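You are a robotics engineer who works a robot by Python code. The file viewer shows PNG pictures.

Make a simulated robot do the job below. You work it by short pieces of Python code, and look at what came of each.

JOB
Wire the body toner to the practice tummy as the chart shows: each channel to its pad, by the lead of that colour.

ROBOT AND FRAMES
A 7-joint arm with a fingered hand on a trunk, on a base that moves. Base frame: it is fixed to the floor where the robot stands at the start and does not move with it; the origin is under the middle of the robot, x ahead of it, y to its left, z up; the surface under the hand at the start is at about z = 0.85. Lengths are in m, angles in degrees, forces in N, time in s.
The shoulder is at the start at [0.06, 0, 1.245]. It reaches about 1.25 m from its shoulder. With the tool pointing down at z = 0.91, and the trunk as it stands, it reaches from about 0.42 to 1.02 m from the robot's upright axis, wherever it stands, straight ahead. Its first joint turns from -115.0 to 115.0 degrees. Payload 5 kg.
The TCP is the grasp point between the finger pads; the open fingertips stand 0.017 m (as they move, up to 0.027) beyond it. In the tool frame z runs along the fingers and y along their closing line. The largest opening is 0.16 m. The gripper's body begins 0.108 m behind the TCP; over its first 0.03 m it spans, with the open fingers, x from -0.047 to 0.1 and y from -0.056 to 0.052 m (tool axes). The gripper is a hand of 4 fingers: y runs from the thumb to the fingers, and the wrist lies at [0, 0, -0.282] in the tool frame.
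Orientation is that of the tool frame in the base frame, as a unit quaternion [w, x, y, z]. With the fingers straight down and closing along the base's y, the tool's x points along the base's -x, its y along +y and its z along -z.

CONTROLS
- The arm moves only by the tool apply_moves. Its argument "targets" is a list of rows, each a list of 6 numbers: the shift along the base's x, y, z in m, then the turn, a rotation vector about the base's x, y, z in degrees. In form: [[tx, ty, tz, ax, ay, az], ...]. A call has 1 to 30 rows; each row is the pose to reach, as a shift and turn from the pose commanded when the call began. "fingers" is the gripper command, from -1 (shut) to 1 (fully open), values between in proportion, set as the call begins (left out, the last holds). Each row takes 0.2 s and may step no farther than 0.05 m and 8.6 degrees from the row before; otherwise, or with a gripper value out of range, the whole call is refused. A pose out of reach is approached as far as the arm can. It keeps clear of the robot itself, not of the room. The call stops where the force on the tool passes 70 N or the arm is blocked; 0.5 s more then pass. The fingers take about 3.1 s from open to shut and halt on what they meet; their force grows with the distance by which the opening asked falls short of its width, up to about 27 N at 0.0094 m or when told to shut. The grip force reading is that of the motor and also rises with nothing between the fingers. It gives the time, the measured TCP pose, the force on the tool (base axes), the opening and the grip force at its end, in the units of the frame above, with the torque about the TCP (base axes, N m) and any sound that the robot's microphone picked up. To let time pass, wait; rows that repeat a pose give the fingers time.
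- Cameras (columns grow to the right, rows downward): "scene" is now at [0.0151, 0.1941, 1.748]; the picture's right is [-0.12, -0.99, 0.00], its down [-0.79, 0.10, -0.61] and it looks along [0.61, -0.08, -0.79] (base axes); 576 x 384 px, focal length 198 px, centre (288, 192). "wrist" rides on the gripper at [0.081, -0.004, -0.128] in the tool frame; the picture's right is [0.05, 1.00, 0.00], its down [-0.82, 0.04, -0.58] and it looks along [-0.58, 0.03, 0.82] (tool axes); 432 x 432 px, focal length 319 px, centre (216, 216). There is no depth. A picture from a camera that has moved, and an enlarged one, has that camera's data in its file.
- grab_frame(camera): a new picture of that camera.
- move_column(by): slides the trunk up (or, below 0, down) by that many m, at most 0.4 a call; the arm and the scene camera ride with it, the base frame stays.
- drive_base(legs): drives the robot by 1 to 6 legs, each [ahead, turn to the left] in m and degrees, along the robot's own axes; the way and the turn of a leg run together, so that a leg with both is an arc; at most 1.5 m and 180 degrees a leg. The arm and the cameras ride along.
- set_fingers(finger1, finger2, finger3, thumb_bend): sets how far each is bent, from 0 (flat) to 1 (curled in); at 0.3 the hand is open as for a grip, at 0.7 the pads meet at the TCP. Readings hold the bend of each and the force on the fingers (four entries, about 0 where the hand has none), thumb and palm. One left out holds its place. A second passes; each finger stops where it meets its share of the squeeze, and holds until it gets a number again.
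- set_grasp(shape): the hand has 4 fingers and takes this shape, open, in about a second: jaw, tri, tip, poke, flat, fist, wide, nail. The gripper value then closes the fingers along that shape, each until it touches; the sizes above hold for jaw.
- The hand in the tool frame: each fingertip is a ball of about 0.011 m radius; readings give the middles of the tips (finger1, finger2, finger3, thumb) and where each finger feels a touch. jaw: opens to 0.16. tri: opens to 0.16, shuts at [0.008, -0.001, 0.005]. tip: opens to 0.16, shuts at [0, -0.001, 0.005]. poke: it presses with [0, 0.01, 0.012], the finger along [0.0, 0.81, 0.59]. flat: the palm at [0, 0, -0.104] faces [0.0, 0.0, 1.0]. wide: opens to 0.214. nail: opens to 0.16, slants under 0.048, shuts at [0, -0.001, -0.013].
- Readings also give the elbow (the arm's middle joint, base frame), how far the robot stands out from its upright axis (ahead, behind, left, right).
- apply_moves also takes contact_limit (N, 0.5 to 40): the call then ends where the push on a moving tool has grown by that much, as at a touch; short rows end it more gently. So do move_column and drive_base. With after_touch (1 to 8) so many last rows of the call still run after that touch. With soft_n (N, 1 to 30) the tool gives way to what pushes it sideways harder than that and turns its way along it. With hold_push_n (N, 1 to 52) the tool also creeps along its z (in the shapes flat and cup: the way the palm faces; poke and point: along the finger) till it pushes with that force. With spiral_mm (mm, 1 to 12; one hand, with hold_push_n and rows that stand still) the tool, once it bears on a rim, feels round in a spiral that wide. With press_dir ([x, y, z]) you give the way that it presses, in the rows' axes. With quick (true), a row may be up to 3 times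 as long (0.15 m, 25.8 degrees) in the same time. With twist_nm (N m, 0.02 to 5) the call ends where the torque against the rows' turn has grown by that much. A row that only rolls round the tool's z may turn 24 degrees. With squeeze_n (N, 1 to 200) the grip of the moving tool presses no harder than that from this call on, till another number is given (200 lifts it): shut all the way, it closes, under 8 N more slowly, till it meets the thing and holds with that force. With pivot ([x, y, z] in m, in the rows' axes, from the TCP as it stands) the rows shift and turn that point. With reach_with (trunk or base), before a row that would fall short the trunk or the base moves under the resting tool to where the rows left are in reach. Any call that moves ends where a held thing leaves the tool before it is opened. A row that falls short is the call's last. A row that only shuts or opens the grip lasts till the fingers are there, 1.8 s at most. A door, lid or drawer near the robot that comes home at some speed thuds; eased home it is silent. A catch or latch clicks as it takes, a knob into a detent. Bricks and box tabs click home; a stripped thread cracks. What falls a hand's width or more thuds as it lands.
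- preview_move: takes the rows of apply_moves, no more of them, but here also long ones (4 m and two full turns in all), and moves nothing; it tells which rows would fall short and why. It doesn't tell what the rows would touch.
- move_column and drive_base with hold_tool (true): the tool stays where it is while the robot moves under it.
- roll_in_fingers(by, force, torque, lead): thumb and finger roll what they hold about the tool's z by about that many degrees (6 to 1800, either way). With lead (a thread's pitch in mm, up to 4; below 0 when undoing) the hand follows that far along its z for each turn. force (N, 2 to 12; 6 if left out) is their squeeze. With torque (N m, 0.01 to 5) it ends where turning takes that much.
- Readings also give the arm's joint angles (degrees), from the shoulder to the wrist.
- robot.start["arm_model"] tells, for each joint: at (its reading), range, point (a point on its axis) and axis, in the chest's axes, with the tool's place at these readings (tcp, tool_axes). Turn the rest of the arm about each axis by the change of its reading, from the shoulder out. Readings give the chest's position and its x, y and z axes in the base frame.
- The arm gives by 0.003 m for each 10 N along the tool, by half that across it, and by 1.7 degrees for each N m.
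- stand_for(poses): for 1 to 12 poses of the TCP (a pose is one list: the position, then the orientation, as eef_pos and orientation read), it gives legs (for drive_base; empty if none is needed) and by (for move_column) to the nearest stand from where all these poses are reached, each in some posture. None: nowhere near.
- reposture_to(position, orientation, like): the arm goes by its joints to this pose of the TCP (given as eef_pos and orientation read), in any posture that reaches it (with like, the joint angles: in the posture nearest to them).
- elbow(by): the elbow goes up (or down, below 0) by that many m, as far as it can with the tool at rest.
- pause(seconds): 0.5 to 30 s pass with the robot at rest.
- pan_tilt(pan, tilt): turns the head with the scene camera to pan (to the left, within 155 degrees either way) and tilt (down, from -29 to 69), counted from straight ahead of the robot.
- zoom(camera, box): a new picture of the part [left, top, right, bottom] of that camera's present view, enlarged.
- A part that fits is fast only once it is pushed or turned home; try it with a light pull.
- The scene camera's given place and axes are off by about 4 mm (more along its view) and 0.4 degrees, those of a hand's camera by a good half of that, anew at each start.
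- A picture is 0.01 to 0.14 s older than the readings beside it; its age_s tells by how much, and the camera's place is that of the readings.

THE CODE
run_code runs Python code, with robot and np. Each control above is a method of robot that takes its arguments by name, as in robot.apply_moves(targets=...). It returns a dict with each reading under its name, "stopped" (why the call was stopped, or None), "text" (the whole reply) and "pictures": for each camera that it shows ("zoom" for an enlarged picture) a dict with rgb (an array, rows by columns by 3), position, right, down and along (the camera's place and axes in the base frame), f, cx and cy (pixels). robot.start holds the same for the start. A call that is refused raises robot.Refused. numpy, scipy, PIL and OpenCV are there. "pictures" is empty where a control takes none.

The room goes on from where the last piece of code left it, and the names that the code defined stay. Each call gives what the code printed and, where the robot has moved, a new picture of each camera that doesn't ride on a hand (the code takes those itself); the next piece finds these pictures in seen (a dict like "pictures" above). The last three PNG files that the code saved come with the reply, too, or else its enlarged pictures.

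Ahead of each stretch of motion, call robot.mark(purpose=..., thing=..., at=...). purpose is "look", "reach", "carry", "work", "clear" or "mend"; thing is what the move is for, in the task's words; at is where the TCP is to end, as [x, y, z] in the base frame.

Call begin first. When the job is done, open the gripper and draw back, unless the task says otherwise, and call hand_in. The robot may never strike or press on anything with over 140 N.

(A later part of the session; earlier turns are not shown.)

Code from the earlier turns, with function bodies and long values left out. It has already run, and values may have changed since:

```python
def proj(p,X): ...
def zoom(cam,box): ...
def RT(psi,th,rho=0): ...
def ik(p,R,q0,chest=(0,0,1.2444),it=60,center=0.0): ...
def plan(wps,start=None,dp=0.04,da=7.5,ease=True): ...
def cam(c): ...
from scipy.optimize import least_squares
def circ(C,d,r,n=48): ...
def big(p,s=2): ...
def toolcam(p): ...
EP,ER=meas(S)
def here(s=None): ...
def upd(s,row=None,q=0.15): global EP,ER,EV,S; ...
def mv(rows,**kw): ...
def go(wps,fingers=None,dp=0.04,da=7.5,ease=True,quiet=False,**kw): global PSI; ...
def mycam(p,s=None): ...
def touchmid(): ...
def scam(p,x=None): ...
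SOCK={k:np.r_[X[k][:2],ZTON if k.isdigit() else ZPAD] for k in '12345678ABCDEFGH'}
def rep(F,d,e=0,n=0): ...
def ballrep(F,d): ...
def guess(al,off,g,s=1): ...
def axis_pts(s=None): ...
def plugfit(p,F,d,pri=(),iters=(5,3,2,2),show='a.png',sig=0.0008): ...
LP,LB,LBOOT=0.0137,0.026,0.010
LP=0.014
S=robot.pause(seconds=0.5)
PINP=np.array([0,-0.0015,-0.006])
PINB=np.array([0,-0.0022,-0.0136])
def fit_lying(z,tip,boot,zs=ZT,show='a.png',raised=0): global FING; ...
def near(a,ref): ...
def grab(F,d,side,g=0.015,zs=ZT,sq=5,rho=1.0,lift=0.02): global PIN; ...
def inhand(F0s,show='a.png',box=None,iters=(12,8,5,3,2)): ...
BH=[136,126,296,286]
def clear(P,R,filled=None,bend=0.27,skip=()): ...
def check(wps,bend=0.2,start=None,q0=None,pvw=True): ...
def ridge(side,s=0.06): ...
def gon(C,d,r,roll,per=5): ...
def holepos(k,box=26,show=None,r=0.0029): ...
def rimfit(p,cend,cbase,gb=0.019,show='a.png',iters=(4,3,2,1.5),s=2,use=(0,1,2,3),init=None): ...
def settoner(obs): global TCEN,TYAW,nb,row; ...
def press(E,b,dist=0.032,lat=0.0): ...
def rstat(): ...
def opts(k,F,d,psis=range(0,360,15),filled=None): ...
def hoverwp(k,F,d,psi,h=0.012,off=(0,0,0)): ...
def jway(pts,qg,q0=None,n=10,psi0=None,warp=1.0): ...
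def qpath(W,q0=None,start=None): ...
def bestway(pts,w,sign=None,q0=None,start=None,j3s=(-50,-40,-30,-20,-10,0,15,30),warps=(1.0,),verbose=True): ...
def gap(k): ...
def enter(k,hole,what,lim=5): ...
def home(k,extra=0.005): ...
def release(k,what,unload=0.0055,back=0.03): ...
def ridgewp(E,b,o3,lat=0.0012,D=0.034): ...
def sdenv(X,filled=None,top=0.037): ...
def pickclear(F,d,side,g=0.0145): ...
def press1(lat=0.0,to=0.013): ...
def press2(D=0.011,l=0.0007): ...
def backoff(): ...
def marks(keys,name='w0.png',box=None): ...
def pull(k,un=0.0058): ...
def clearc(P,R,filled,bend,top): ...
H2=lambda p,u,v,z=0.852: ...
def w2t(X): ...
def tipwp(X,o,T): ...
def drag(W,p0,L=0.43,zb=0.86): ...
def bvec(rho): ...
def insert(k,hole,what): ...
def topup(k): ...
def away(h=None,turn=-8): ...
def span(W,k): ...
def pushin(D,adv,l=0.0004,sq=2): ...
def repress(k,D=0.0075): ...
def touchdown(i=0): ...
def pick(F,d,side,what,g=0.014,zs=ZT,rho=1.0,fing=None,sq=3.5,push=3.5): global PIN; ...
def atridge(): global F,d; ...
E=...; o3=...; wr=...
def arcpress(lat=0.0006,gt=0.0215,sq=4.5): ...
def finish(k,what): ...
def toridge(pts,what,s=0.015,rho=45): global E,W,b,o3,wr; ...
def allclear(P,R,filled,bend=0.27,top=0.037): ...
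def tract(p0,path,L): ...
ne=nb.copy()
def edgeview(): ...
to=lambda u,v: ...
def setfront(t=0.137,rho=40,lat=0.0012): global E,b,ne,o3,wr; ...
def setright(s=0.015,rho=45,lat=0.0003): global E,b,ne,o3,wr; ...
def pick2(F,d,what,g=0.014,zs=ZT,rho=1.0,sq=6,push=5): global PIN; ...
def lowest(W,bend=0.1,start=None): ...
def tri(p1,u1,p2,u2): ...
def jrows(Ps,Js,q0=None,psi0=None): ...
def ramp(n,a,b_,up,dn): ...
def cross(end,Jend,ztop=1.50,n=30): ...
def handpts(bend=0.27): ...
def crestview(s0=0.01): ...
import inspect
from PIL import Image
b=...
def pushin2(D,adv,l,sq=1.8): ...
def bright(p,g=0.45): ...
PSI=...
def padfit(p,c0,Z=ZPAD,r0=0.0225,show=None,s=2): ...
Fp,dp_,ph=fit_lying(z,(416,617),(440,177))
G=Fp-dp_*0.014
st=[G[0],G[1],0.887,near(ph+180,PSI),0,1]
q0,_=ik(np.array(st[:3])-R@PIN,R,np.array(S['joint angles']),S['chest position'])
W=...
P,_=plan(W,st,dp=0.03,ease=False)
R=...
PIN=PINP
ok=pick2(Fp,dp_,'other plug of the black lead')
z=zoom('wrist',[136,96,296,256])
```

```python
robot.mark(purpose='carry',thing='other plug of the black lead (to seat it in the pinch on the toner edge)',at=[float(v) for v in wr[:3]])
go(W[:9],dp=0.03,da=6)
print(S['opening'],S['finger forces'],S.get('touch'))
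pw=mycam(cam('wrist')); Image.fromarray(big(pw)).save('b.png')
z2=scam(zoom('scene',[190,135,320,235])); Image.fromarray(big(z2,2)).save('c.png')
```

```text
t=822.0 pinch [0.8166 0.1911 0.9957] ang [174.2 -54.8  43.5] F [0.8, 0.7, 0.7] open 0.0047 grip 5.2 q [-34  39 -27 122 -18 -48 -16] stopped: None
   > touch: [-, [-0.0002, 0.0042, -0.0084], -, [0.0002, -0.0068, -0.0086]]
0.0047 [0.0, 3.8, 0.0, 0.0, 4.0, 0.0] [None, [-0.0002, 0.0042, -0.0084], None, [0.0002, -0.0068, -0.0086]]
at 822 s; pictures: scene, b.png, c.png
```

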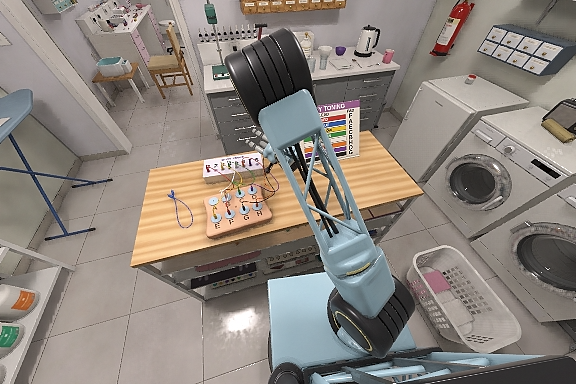

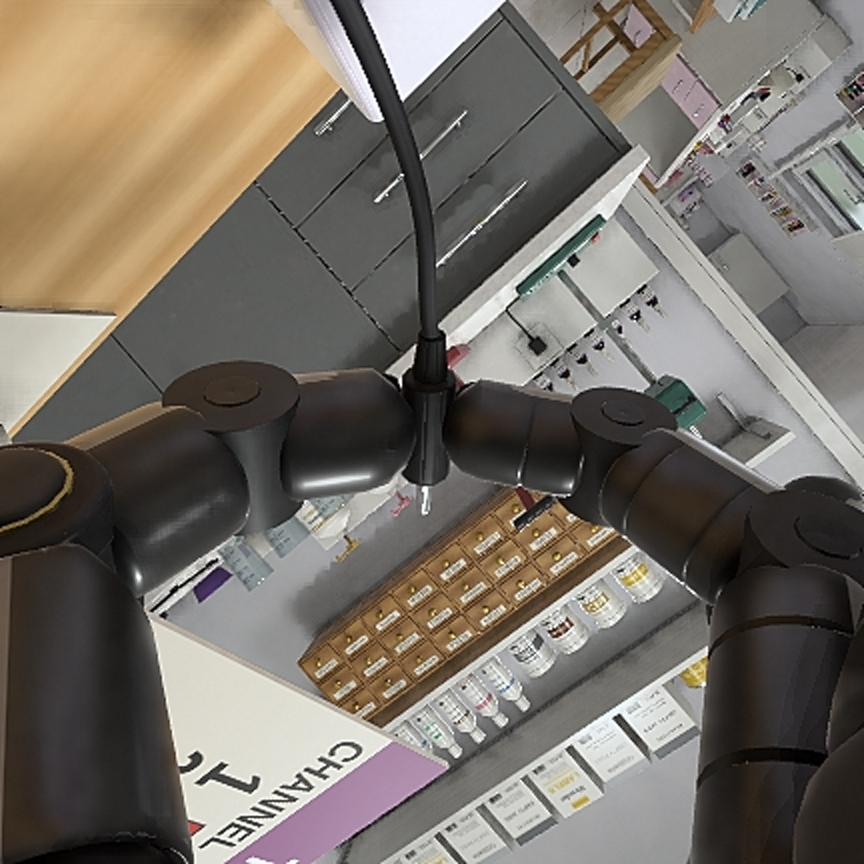

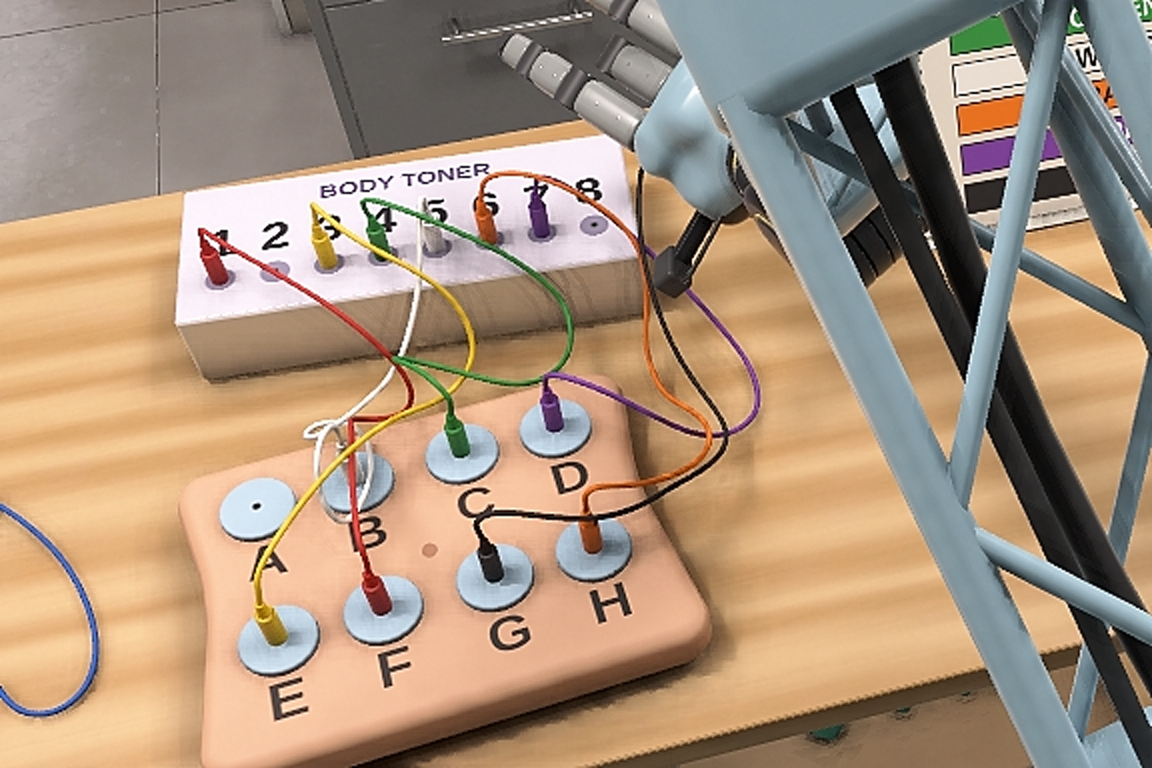

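```python
go(W[9:],dp=0.02,da=6)
print(S['opening'],S['finger forces'],S.get('touch'))
F,d=guess(3,0.007,0.014,-1); atridge()
z2=scam(zoom('scene',[230,140,310,210])); Image.fromarray(big(z2,2)).save('c.png')
```

```text
t=823.8 pinch [0.8427 0.2084 0.9351] ang [184.9 -55.   46.1] F [0.3, -0.4, 1.1] open 0.004 grip 5.5 q [-26  48 -22 115 -31 -57 -12] stopped: None
   > touch: [-, [-0.0042, 0.0041, -0.0036], -, [-0.0029, -0.0075, -0.0037]]
0.004 [0.1, 4.5, 0.1, 0.0, 4.5, 0.0] [None, [-0.0042, 0.0041, -0.0036], None, [-0.0029, -0.0075, -0.0037]]
face [-0.0176 -0.0025  0.0009] alpha -1.5 skew -0.1 tip [-0.0316 -0.0025  0.0005] err 0.39 n 142 axis z at x=0: 0.0014
   ball line: 17.3 mm behind the face, off axis 15.0 mm
lateral 0.0008
boot end b 0.0097 y 0.0006 s 0.0023
rim b 0.0180 y 0.0005 s 0.0078
at 824 s; pictures: scene, a.png, w0.png, c.png
```

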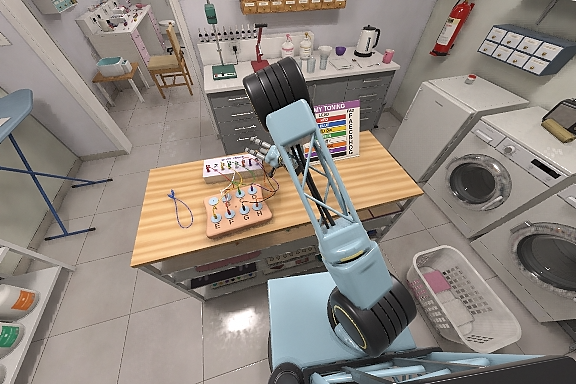

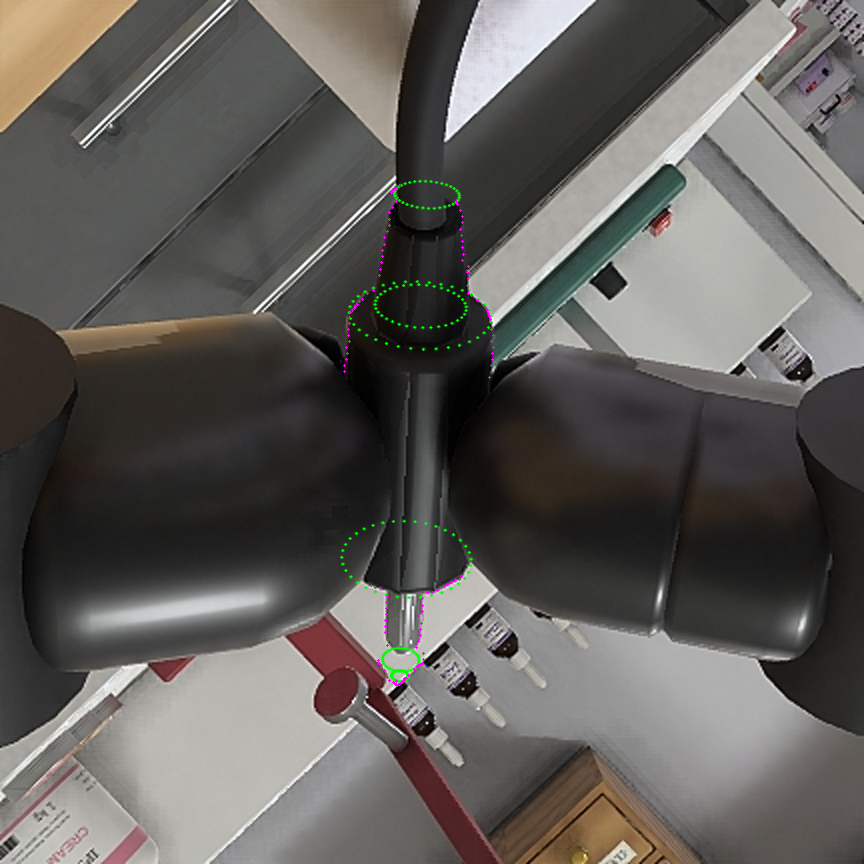

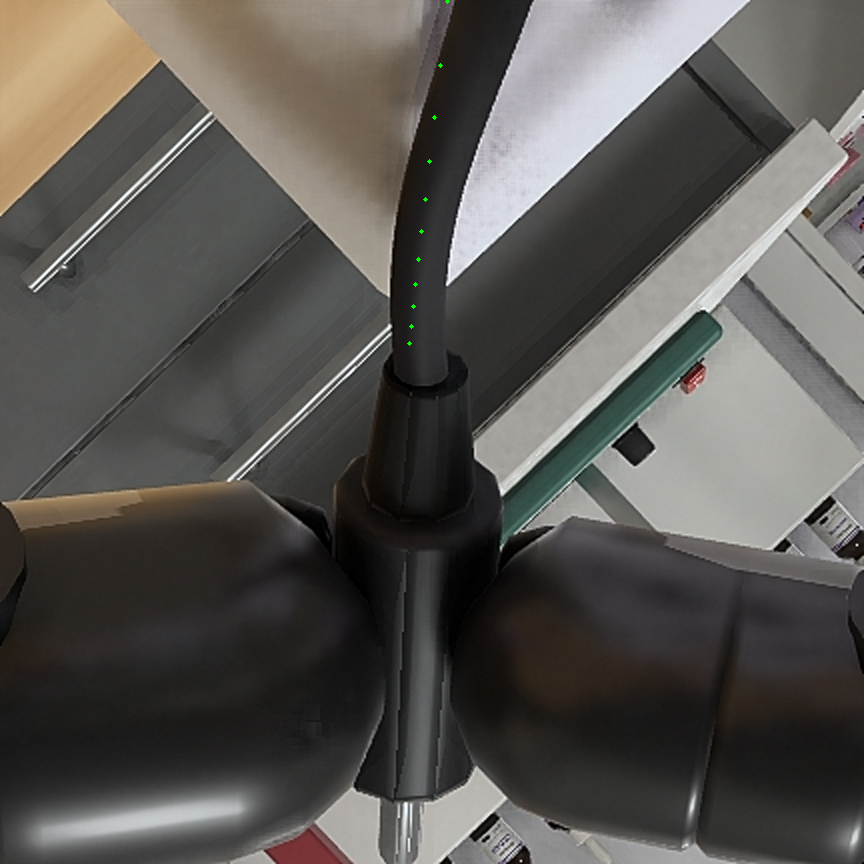

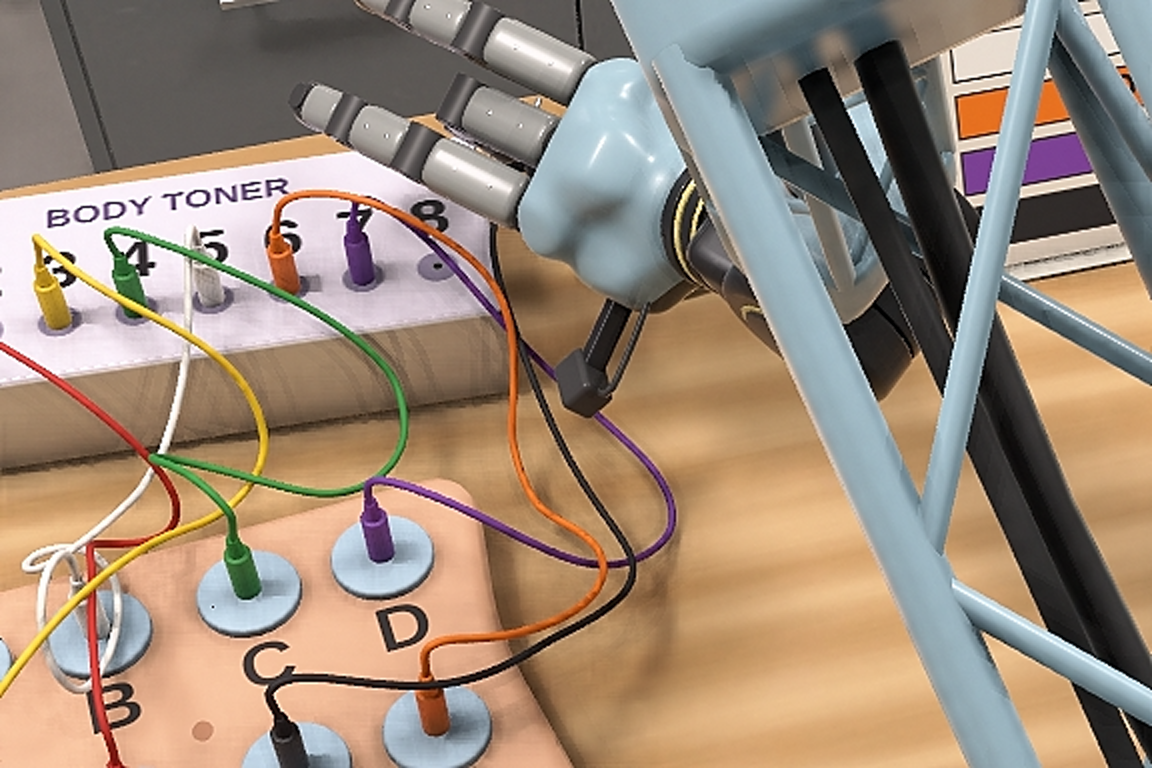

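```python
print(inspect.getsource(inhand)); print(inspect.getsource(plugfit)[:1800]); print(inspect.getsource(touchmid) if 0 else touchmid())
```

```text
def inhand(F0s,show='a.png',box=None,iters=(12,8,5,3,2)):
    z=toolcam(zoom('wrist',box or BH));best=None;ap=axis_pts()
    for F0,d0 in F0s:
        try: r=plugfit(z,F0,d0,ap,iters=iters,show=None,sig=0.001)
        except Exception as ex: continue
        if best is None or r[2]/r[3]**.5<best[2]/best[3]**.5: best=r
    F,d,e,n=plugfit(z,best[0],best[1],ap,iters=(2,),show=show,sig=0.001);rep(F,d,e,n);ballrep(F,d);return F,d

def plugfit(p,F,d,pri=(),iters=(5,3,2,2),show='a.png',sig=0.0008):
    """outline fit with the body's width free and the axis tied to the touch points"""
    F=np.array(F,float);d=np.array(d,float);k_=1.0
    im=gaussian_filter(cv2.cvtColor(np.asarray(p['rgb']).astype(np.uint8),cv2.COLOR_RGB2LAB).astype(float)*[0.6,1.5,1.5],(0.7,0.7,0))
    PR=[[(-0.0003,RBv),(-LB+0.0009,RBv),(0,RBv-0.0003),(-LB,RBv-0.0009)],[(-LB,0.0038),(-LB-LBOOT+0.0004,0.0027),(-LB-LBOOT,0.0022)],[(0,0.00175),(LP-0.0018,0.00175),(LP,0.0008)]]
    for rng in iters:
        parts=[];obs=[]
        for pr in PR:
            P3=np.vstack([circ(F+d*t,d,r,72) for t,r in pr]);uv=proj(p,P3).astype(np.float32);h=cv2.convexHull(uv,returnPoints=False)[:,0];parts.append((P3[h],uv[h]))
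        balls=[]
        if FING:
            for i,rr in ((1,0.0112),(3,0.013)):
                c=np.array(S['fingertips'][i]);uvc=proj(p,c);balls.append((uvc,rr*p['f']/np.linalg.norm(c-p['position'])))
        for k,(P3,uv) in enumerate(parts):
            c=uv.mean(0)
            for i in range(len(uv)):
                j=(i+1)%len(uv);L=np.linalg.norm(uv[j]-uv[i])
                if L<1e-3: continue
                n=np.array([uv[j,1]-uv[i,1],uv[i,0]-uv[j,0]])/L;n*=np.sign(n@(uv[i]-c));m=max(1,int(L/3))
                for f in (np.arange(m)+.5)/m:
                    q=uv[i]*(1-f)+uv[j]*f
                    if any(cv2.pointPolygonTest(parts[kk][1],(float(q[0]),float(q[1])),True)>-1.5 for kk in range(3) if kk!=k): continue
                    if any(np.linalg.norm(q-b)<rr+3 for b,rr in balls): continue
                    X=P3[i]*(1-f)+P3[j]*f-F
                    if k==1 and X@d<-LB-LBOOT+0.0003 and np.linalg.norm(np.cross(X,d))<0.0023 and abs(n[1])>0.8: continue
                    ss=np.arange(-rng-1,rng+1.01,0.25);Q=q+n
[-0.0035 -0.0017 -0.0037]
at 824 s; pictures: none, as the robot has not moved
```

```python
zb=toolcam(bright(zoom('wrist',BH)));print(BH)
def res(x):
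    F_=x[:3];a=x[3];d_=np.array([-np.cos(a),x[4],np.sin(a)]);d_/=np.linalg.norm(d_)
    r=list((proj(zb,F_+d_*LP)*2-[402,652]))+list(proj(zb,F_-d_*(LB+LBOOT))*2-[424,216])
    fb=proj(zb,circ(F_,d_,0.0057,72))*2;rb=proj(zb,circ(F_-d_*LB,d_,0.0056,72))*2
    r+=[fb[:,1].max()-592,(rb[:,0].max()-rb[:,0].min())-139,rb[:,1].max()-373]
    tm=touchmid();r+=list(np.cross(tm-F_,d_)/0.0005)
    return r
sol=least_squares(res,[-0.016,-0.0025,-0.001,0.2,0],x_scale=[1e-3]*3+[1e-2]*2);x=sol.x;d0=np.array([-np.cos(x[3]),x[4],np.sin(x[3])]);d0/=np.linalg.norm(d0);print(x,np.round(sol.fun,1))
F,d,e,n=plugfit(zb,x[:3],d0,axis_pts(),iters=(3,2,2),show='a.png',sig=0.001);rep(F,d,e,n);ballrep(F,d)
for nm,t in (('boot end',0.036),('rim',0.026)):
    X=EP+ER@(F-d*t)-E;print(nm,'b %.4f y %.4f s %.4f'%(X@b,X@ER[:,1],X@ne))
```

```text
[136, 126, 296, 286]
[-0.015  -0.0025 -0.0011  0.1598  0.0065] [ 0.1 -2.3  0.2  2.6  4.1  2.5 -4.3  0.3  1.4  1.8]
face [-0.0167 -0.0024  0.0018] alpha 6.6 skew 0.1 tip [-0.0306 -0.0024  0.0034] err 0.27 n 142 axis z at x=0: -0.0002
   ball line: 18.4 mm behind the face, off axis 13.3 mm
boot end b 0.0115 y 0.0005 s -0.0016
rim b 0.0190 y 0.0006 s 0.0050
at 824 s; pictures: a.png
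```

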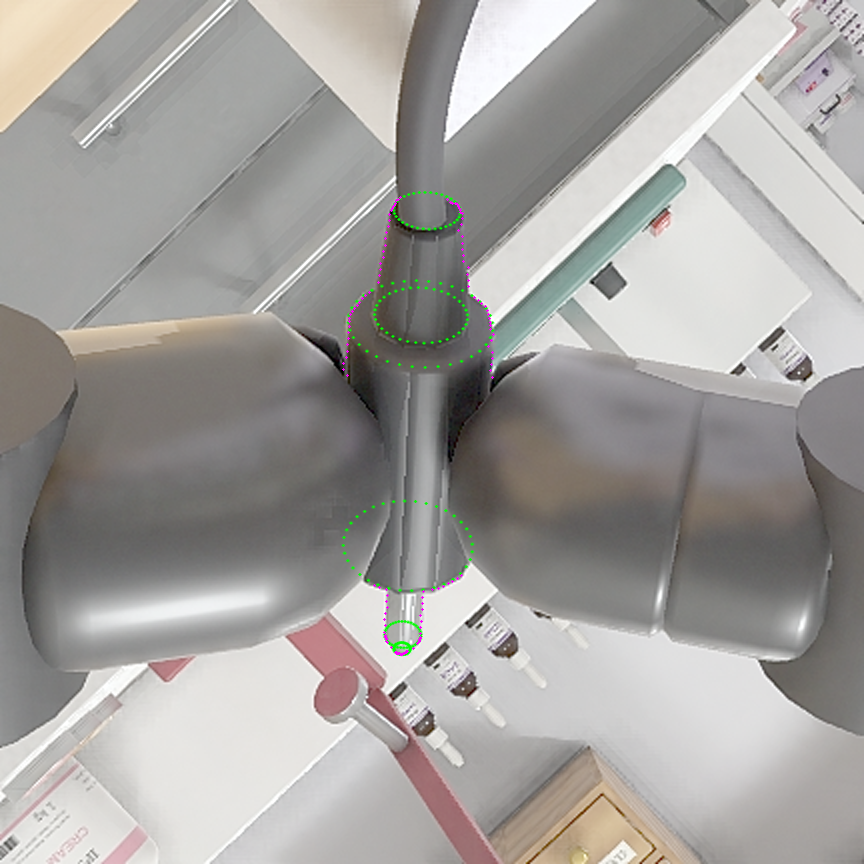

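```python
robot.mark(purpose='work',thing='other plug of the black lead (seat it in the pinch on the toner edge)',at=[float(v) for v in E+b*0.007])
arcpress(lat=0.0008)
zz=crestview(0.0)
```

```text
angle 48 g without slip 23.9 descend 9.7..20.9 advance 14.9 side 0.2
force b 4.6 y 1.3 lateral 0.0009 from E 0.0129 [None, [0.0025, 0.0039, -0.0069], None, [0.0023, -0.0065, -0.0054]] 0.0046 [0.0, 7.2, 0.1, 0.0, 5.5, 0.0]
at 826 s; pictures: scene, b.png
```

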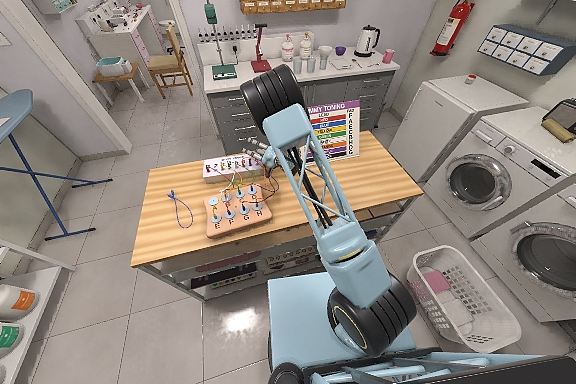

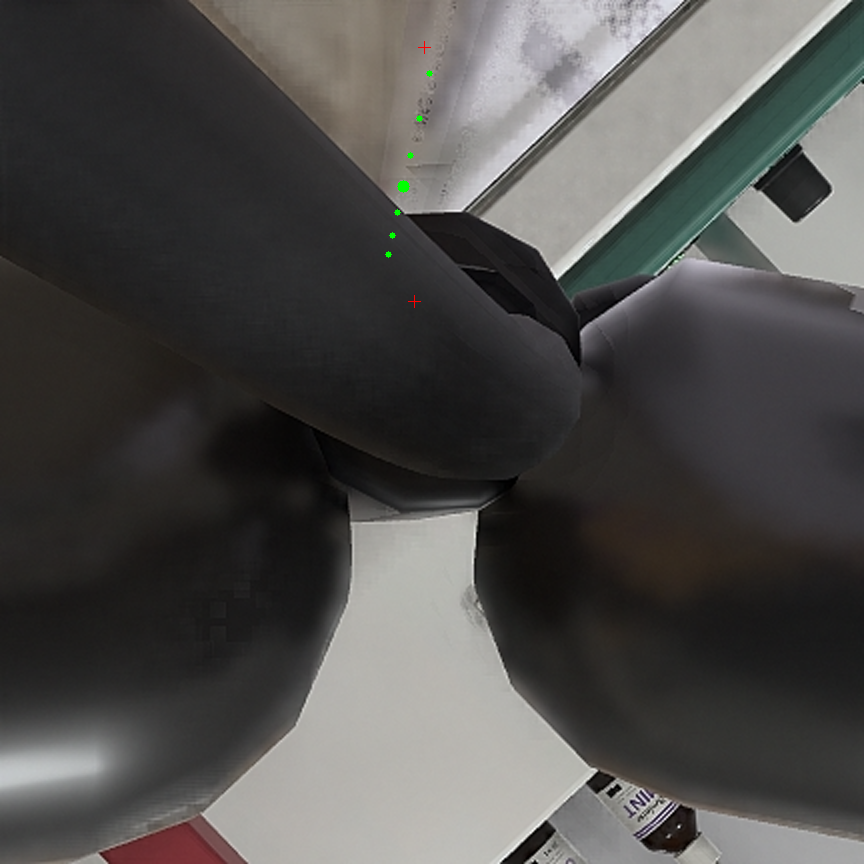

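```python
pushin2(0.0068,0.001,-0.0002)
zz=crestview(0.0)
```

```text
force b 9.7 y 3.7 lateral 0.0021 from E 0.0094 [None, [0.0019, 0.0057, -0.011], None, [0.0064, -0.0072, -0.0048]] 0.0067 [0.0, 7.7, 0.0, 0.0, 6.0, 0.0]
at 829 s; pictures: scene, b.png
```

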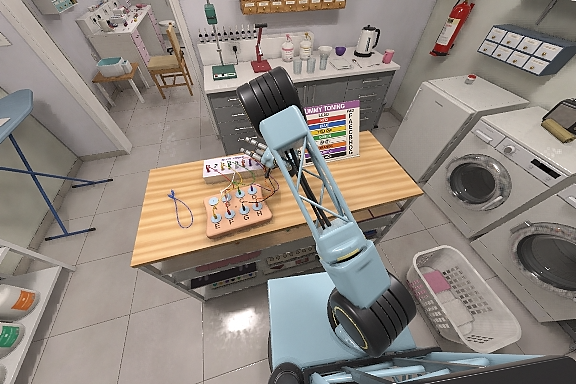

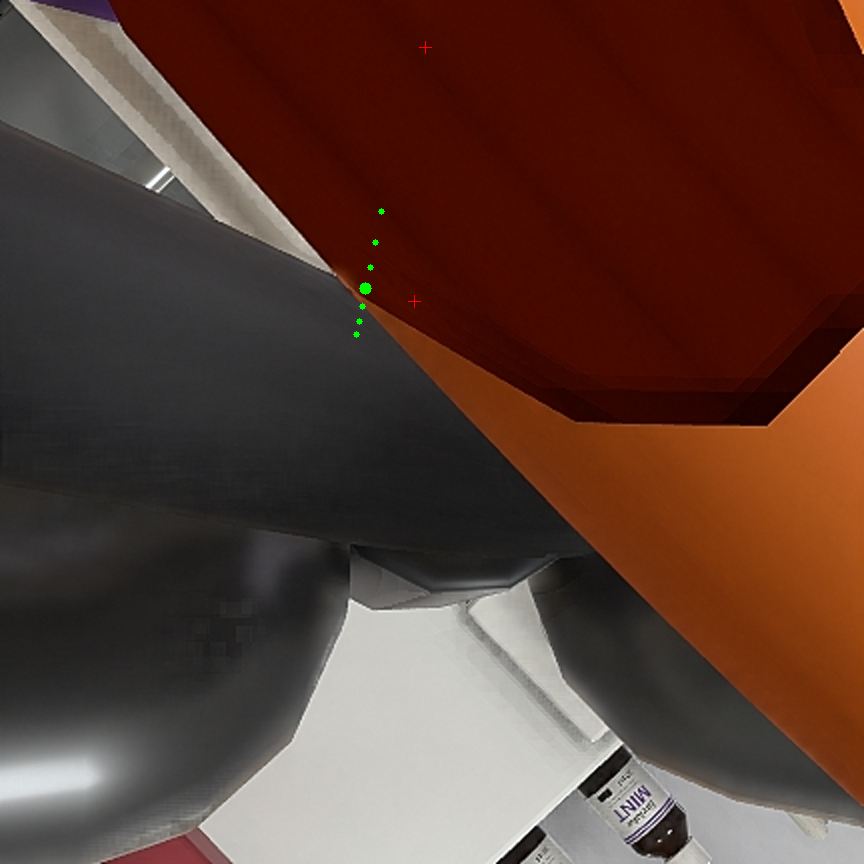

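```python
y=ER[:,1].copy()
mv([list(-b*0.0036*u+ne*0.0005*u-y*0.0014*v) for u,v in ((0.05,0.35),(0.15,0.7),(0.35,0.9),(0.55,1),(0.72,1),(0.87,1),(1,1),(1,1),(1,1),(1,1))],fingers=-1,squeeze_n=1.8);upd(S);rstat()
zz=crestview(0.0)
z2=scam(zoom('scene',[240,145,300,195])); Image.fromarray(big(z2,2)).save('c.png')
```

```text
force b 14.7 y 4.3 lateral 0.0008 from E 0.0085 [None, [0.0022, 0.0061, -0.0109], None, [0.0073, -0.0085, -0.0032]] 0.0076 [0.1, 9.5, 0.1, 0.1, 10.1, 0.0]
at 831 s; pictures: scene, b.png, c.png
```

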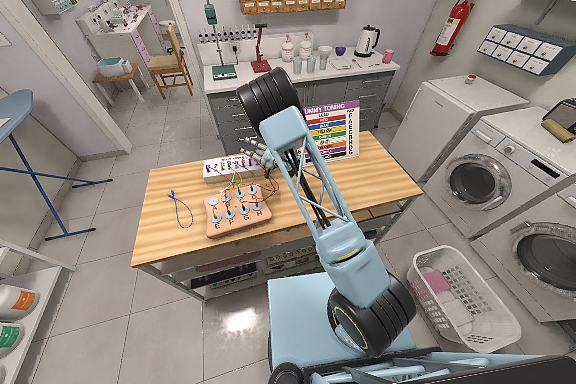

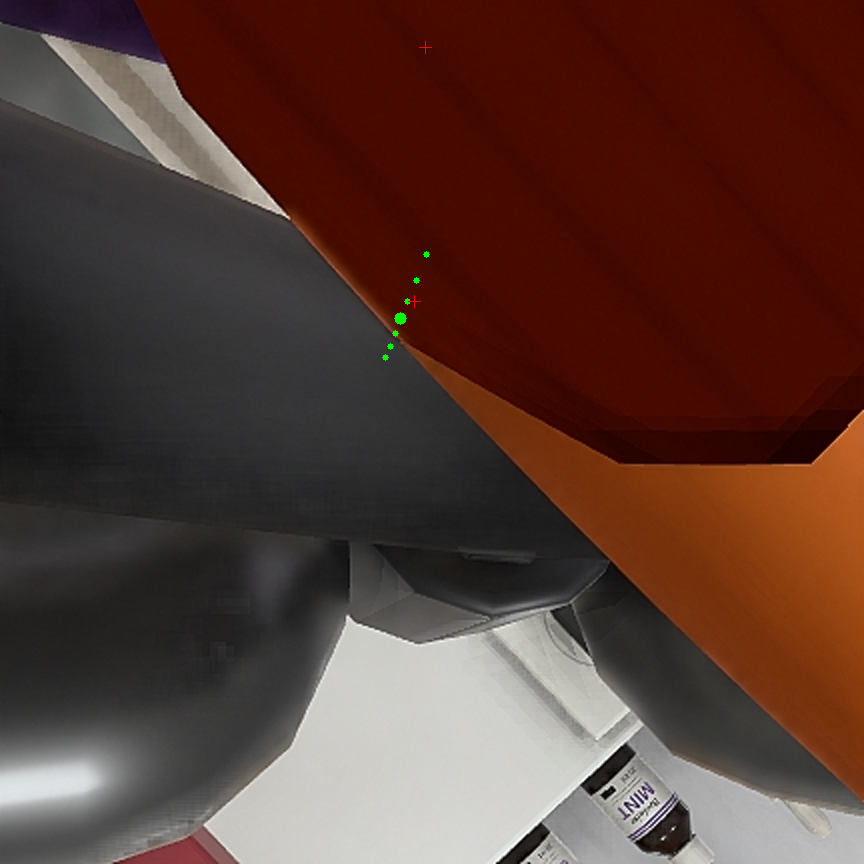

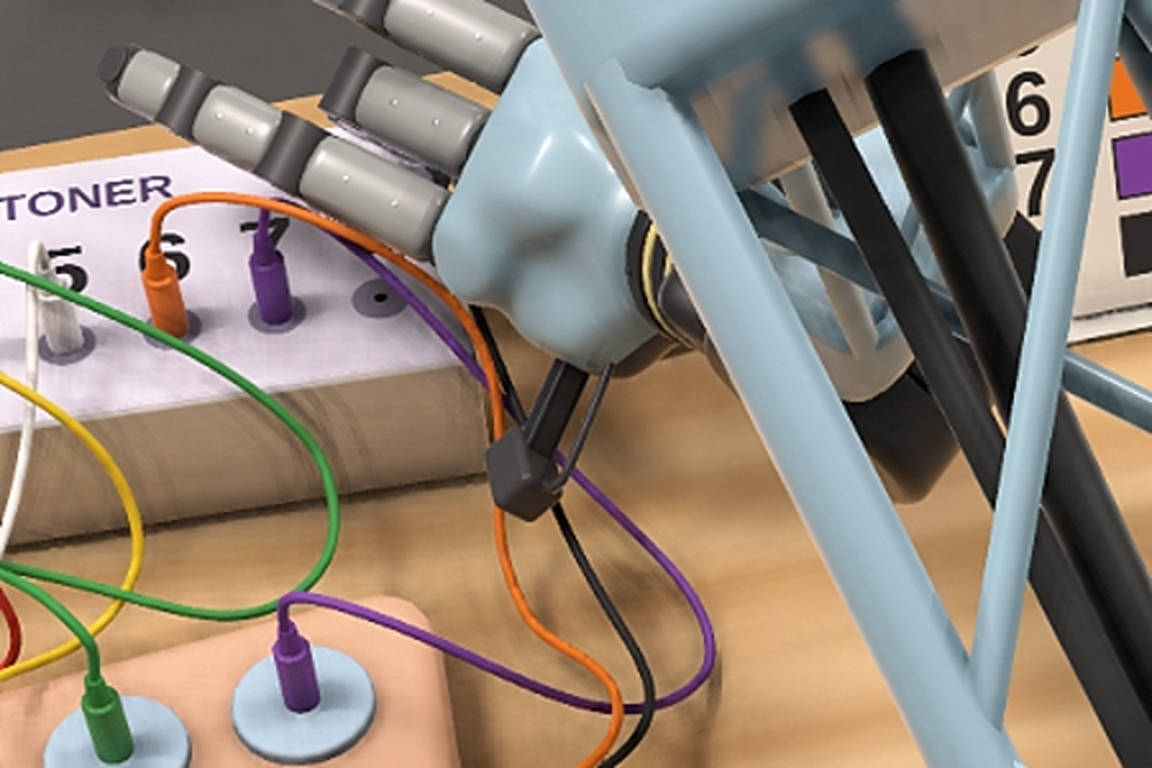

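```python
y=ER[:,1].copy()
mv([list(b*u+y*v) for u,v in ((0.002,0.0005),(0.004,0.0008),(0.006,0.0008),(0.008,0.0004),(0.0095,0.0),(0.010,-0.0003),(0.010,-0.0003),(0.010,-0.0003))],fingers=-1,squeeze_n=3);upd(S);rstat()
zz=crestview(0.0)
```

```text
force b 0.2 y 0.1 lateral -0.0002 from E 0.0108 [None, [0.002, 0.0041, -0.0097], None, [0.0019, -0.007, -0.0114]] 0.0052 [0.0, 4.3, 0.0, 0.0, 4.3, 0.0]
at 833 s; pictures: scene, b.png
```

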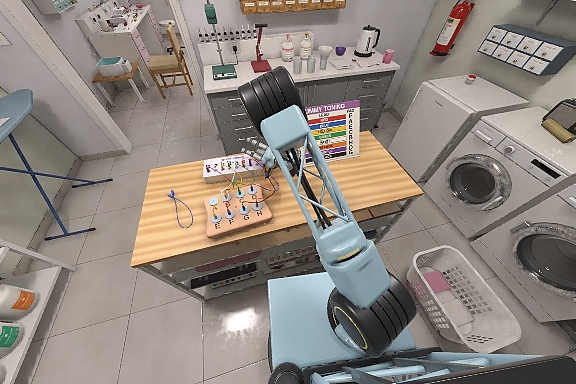

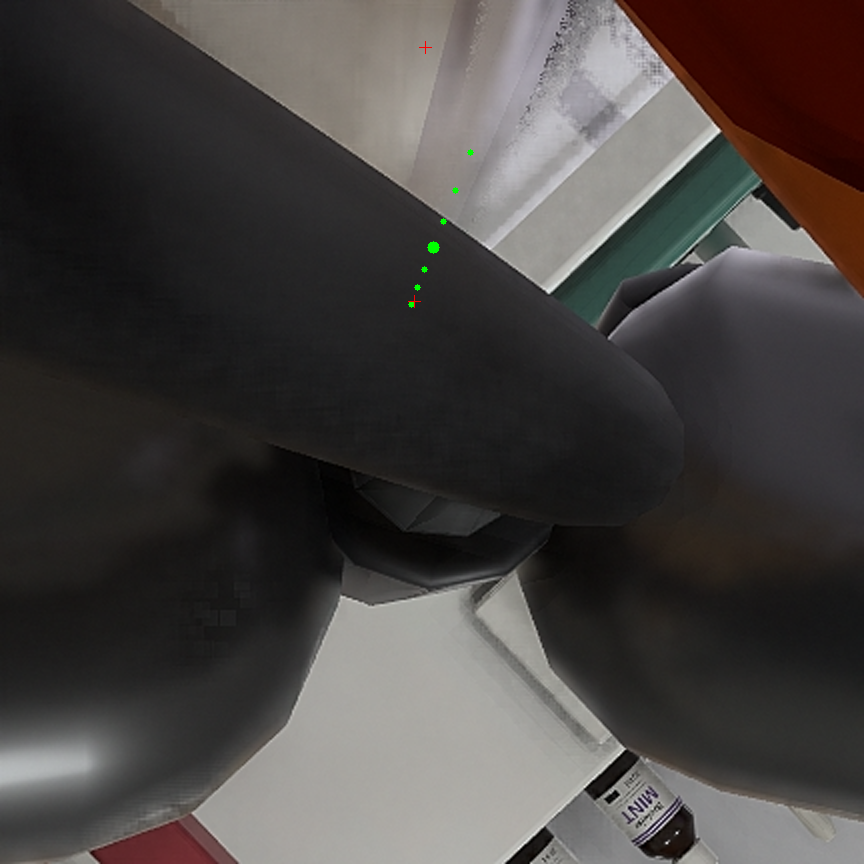

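```python
pushin2(0.0082,0.0008,-0.0016)
zz=crestview(0.0)
```

```text
force b 10.7 y -0.9 lateral -0.0037 from E 0.0080 [None, [0.0044, 0.0055, -0.0038], None, [0.0008, -0.008, -0.0119]] 0.0068 [0.1, 8.7, 0.1, 0.1, 6.3, 0.0]
at 835 s; pictures: scene, b.png
```

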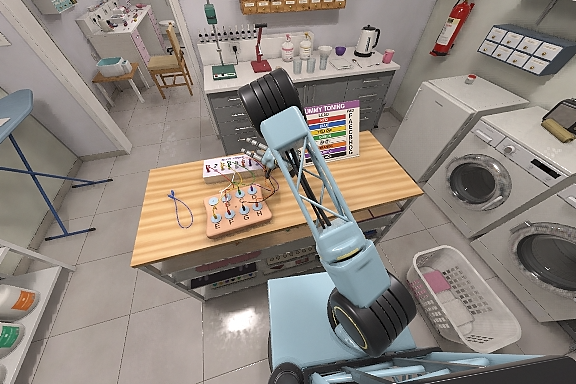

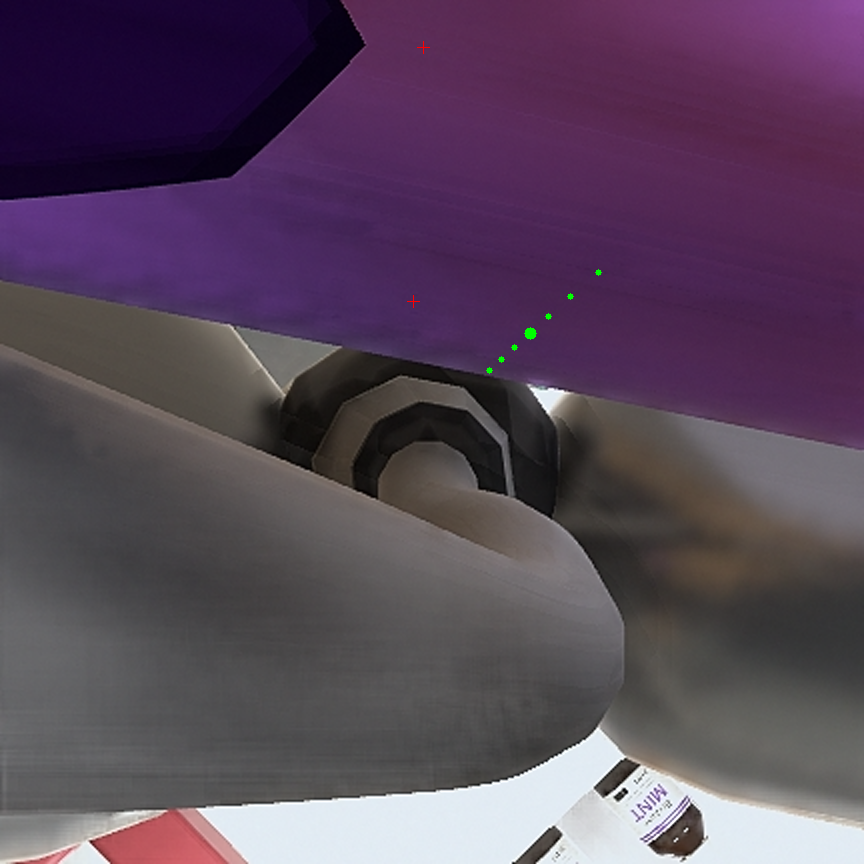

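```python
y=ER[:,1].copy()
mv([list(-b*0.0016*u+y*0.0024*v) for u,v in ((0,0.3),(0,0.6),(0.2,0.85),(0.5,1),(0.8,1),(1,1),(1,1),(1,1),(1,1))],fingers=-1,squeeze_n=1.8);upd(S);rstat()
zz=crestview(0.0)
```

```text
force b 11.1 y -4.3 lateral -0.0029 from E 0.0076 [None, [0.0049, 0.005, -0.0028], None, [0.0011, -0.0091, -0.012]] 0.0071 [0.1, 7.5, 0.0, 0.0, 9.0, 0.1]
at 837 s; pictures: scene, b.png
```

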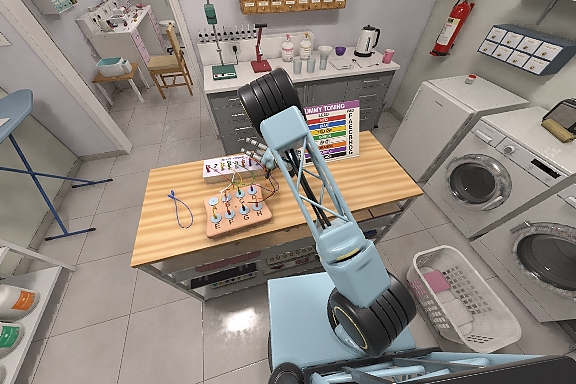

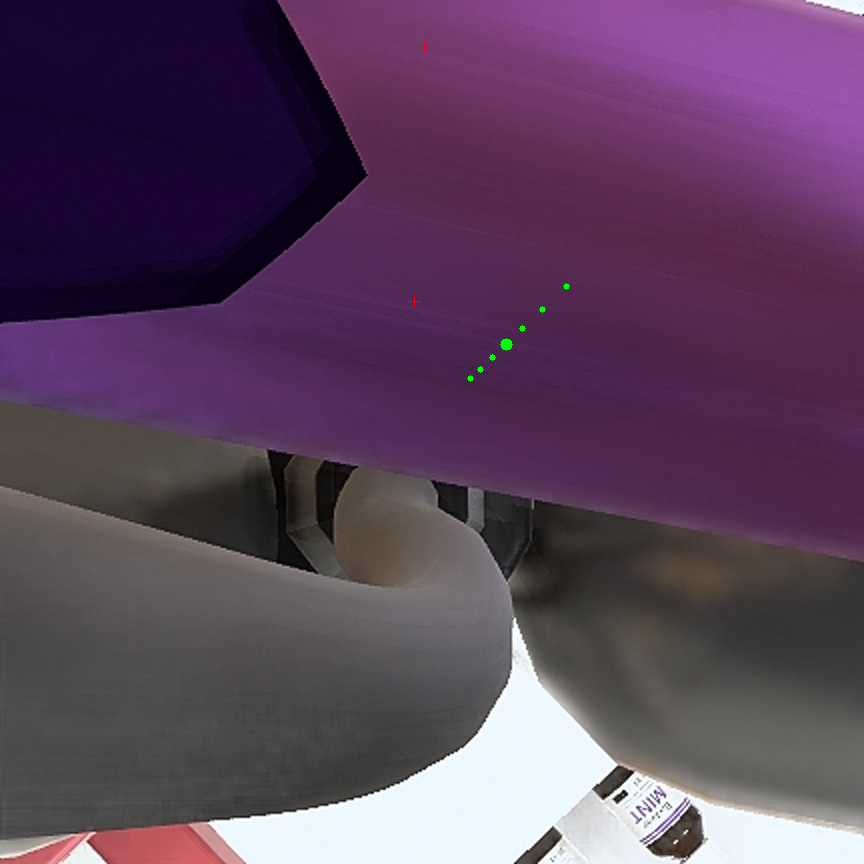

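```python
y=ER[:,1].copy()
mv([list(b*0.0004*u+y*0.0024*v) for u,v in ((0.5,0.25),(1,0.5),(1,0.75),(1,1),(1,1),(1,1),(1,1))],fingers=-1,squeeze_n=1.8);upd(S);rstat()
zz=crestview(0.0)
```

```text
force b 10.3 y -6.6 lateral -0.0024 from E 0.0070 [None, [0.0054, 0.005, -0.0036], None, [0.0007, -0.009, -0.0128]] 0.0071 [0.1, 5.6, 0.0, 0.0, 10.3, 0.0]
at 839 s; pictures: scene, b.png
```

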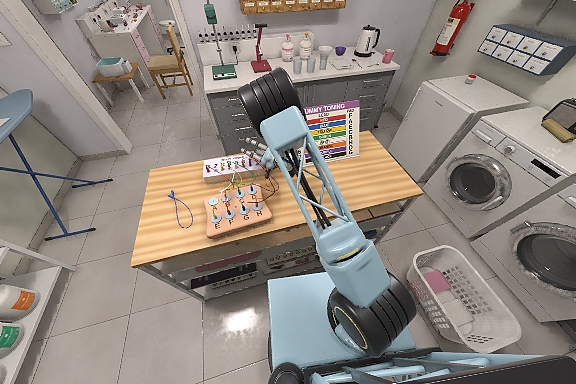

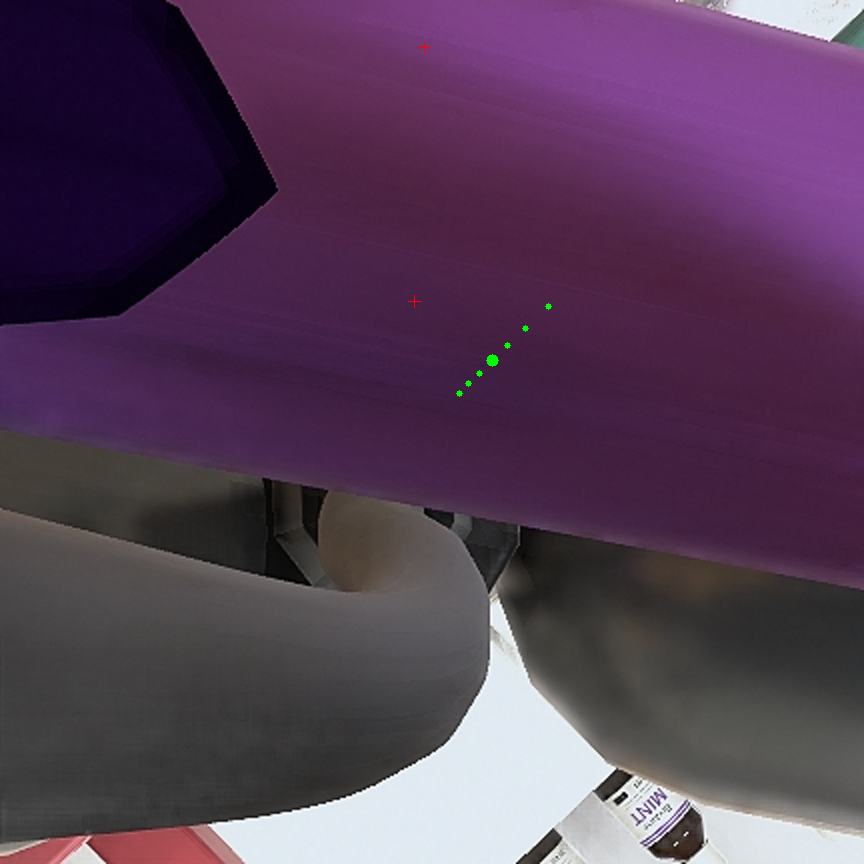

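```python
y=ER[:,1].copy()
mv([list(b*u+y*v) for u,v in ((0.0015,-0.0018),(0.0035,-0.0034),(0.0055,-0.0038),(0.007,-0.0036),(0.0074,-0.0034),(0.0074,-0.0034),(0.0074,-0.0034))],fingers=-1,squeeze_n=1.8);upd(S);rstat()
zz=crestview(0.0)
```

```text
force b 1.2 y -0.6 lateral -0.0015 from E 0.0106 [None, [0.0014, 0.0042, -0.0116], None, [0.0017, -0.0075, -0.0121]] 0.0058 [0.1, 3.6, 0.0, 0.1, 3.8, 0.1]
at 840 s; pictures: scene, b.png
```

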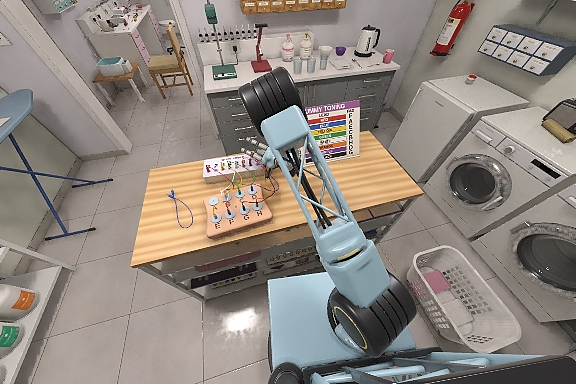

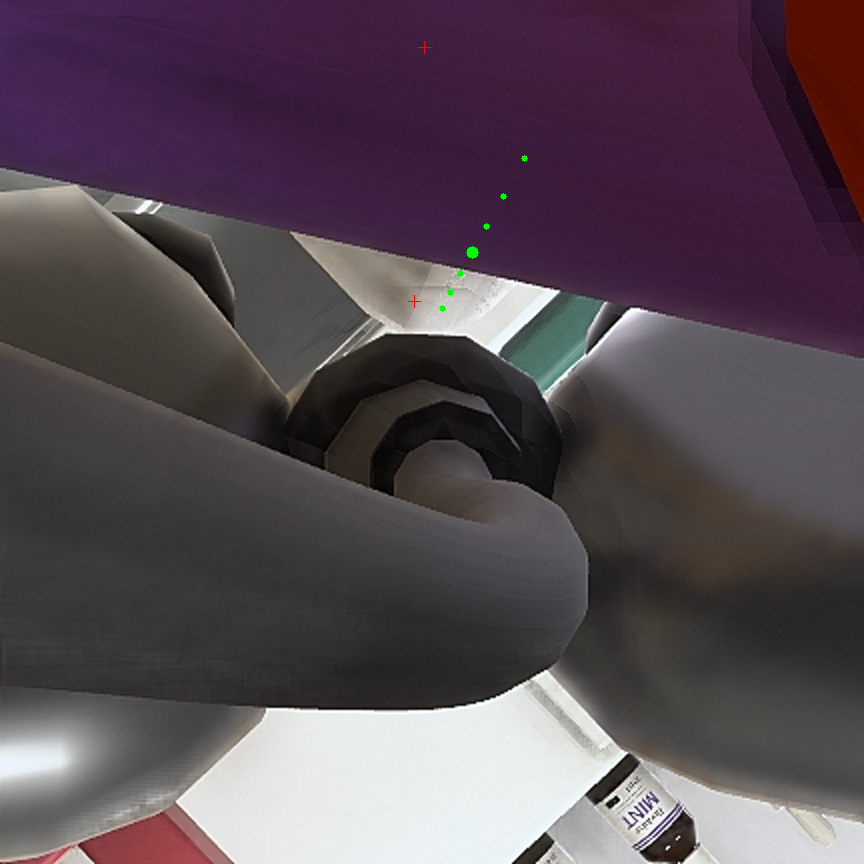

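```python
y=ER[:,1].copy()
mv([list(-b*0.0074*u+y*(0.0003+0.0007*max(0,(u-0.3)/0.7))+ne*0.0004*u) for u in (0.15,0.3,0.45,0.6,0.72,0.83,0.92,1,1,1,1)],fingers=-1,squeeze_n=1.8);upd(S);rstat()
zz=crestview(0.0)
```

```text
force b 7.7 y -0.8 lateral -0.0013 from E 0.0051 [None, [0.0049, 0.0064, -0.003], None, [0.0076, -0.0093, -0.0028]] 0.0059 [0.0, 4.5, 0.0, 0.0, 6.1, 0.0]
at 843 s; pictures: scene, b.png
```

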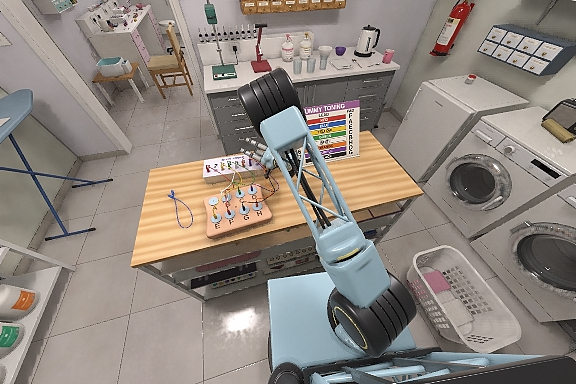

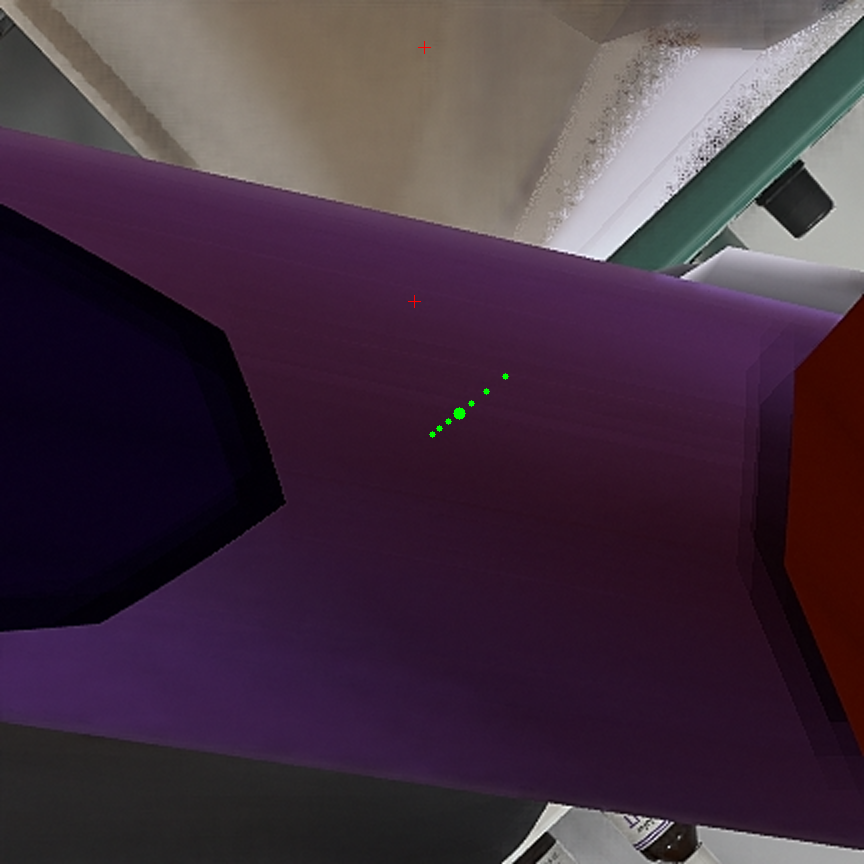

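```python
robot.mark(purpose='carry',thing='other plug of the black lead',at=[float(v) for v in here()[:3]+b*0.024])
backoff()
zz=zoom('wrist',[176,166,256,246]); Image.fromarray(big(bright(zz))).save('a.png')
z2=scam(zoom('scene',[230,140,310,210])); Image.fromarray(big(z2,2)).save('c.png')
pw=mycam(cam('wrist')); Image.fromarray(big(pw)).save('b.png')
```

```text
force b -0.4 y 0.5 lateral -0.0009 from E 0.0260 [None, [-0.0002, 0.0045, -0.0124], None, [-0.0013, -0.0069, -0.0136]] 0.0038 [0.0, 9.3, 0.0, 0.0, 9.4, 0.1]
at 844 s; pictures: scene, a.png, c.png, b.png
```

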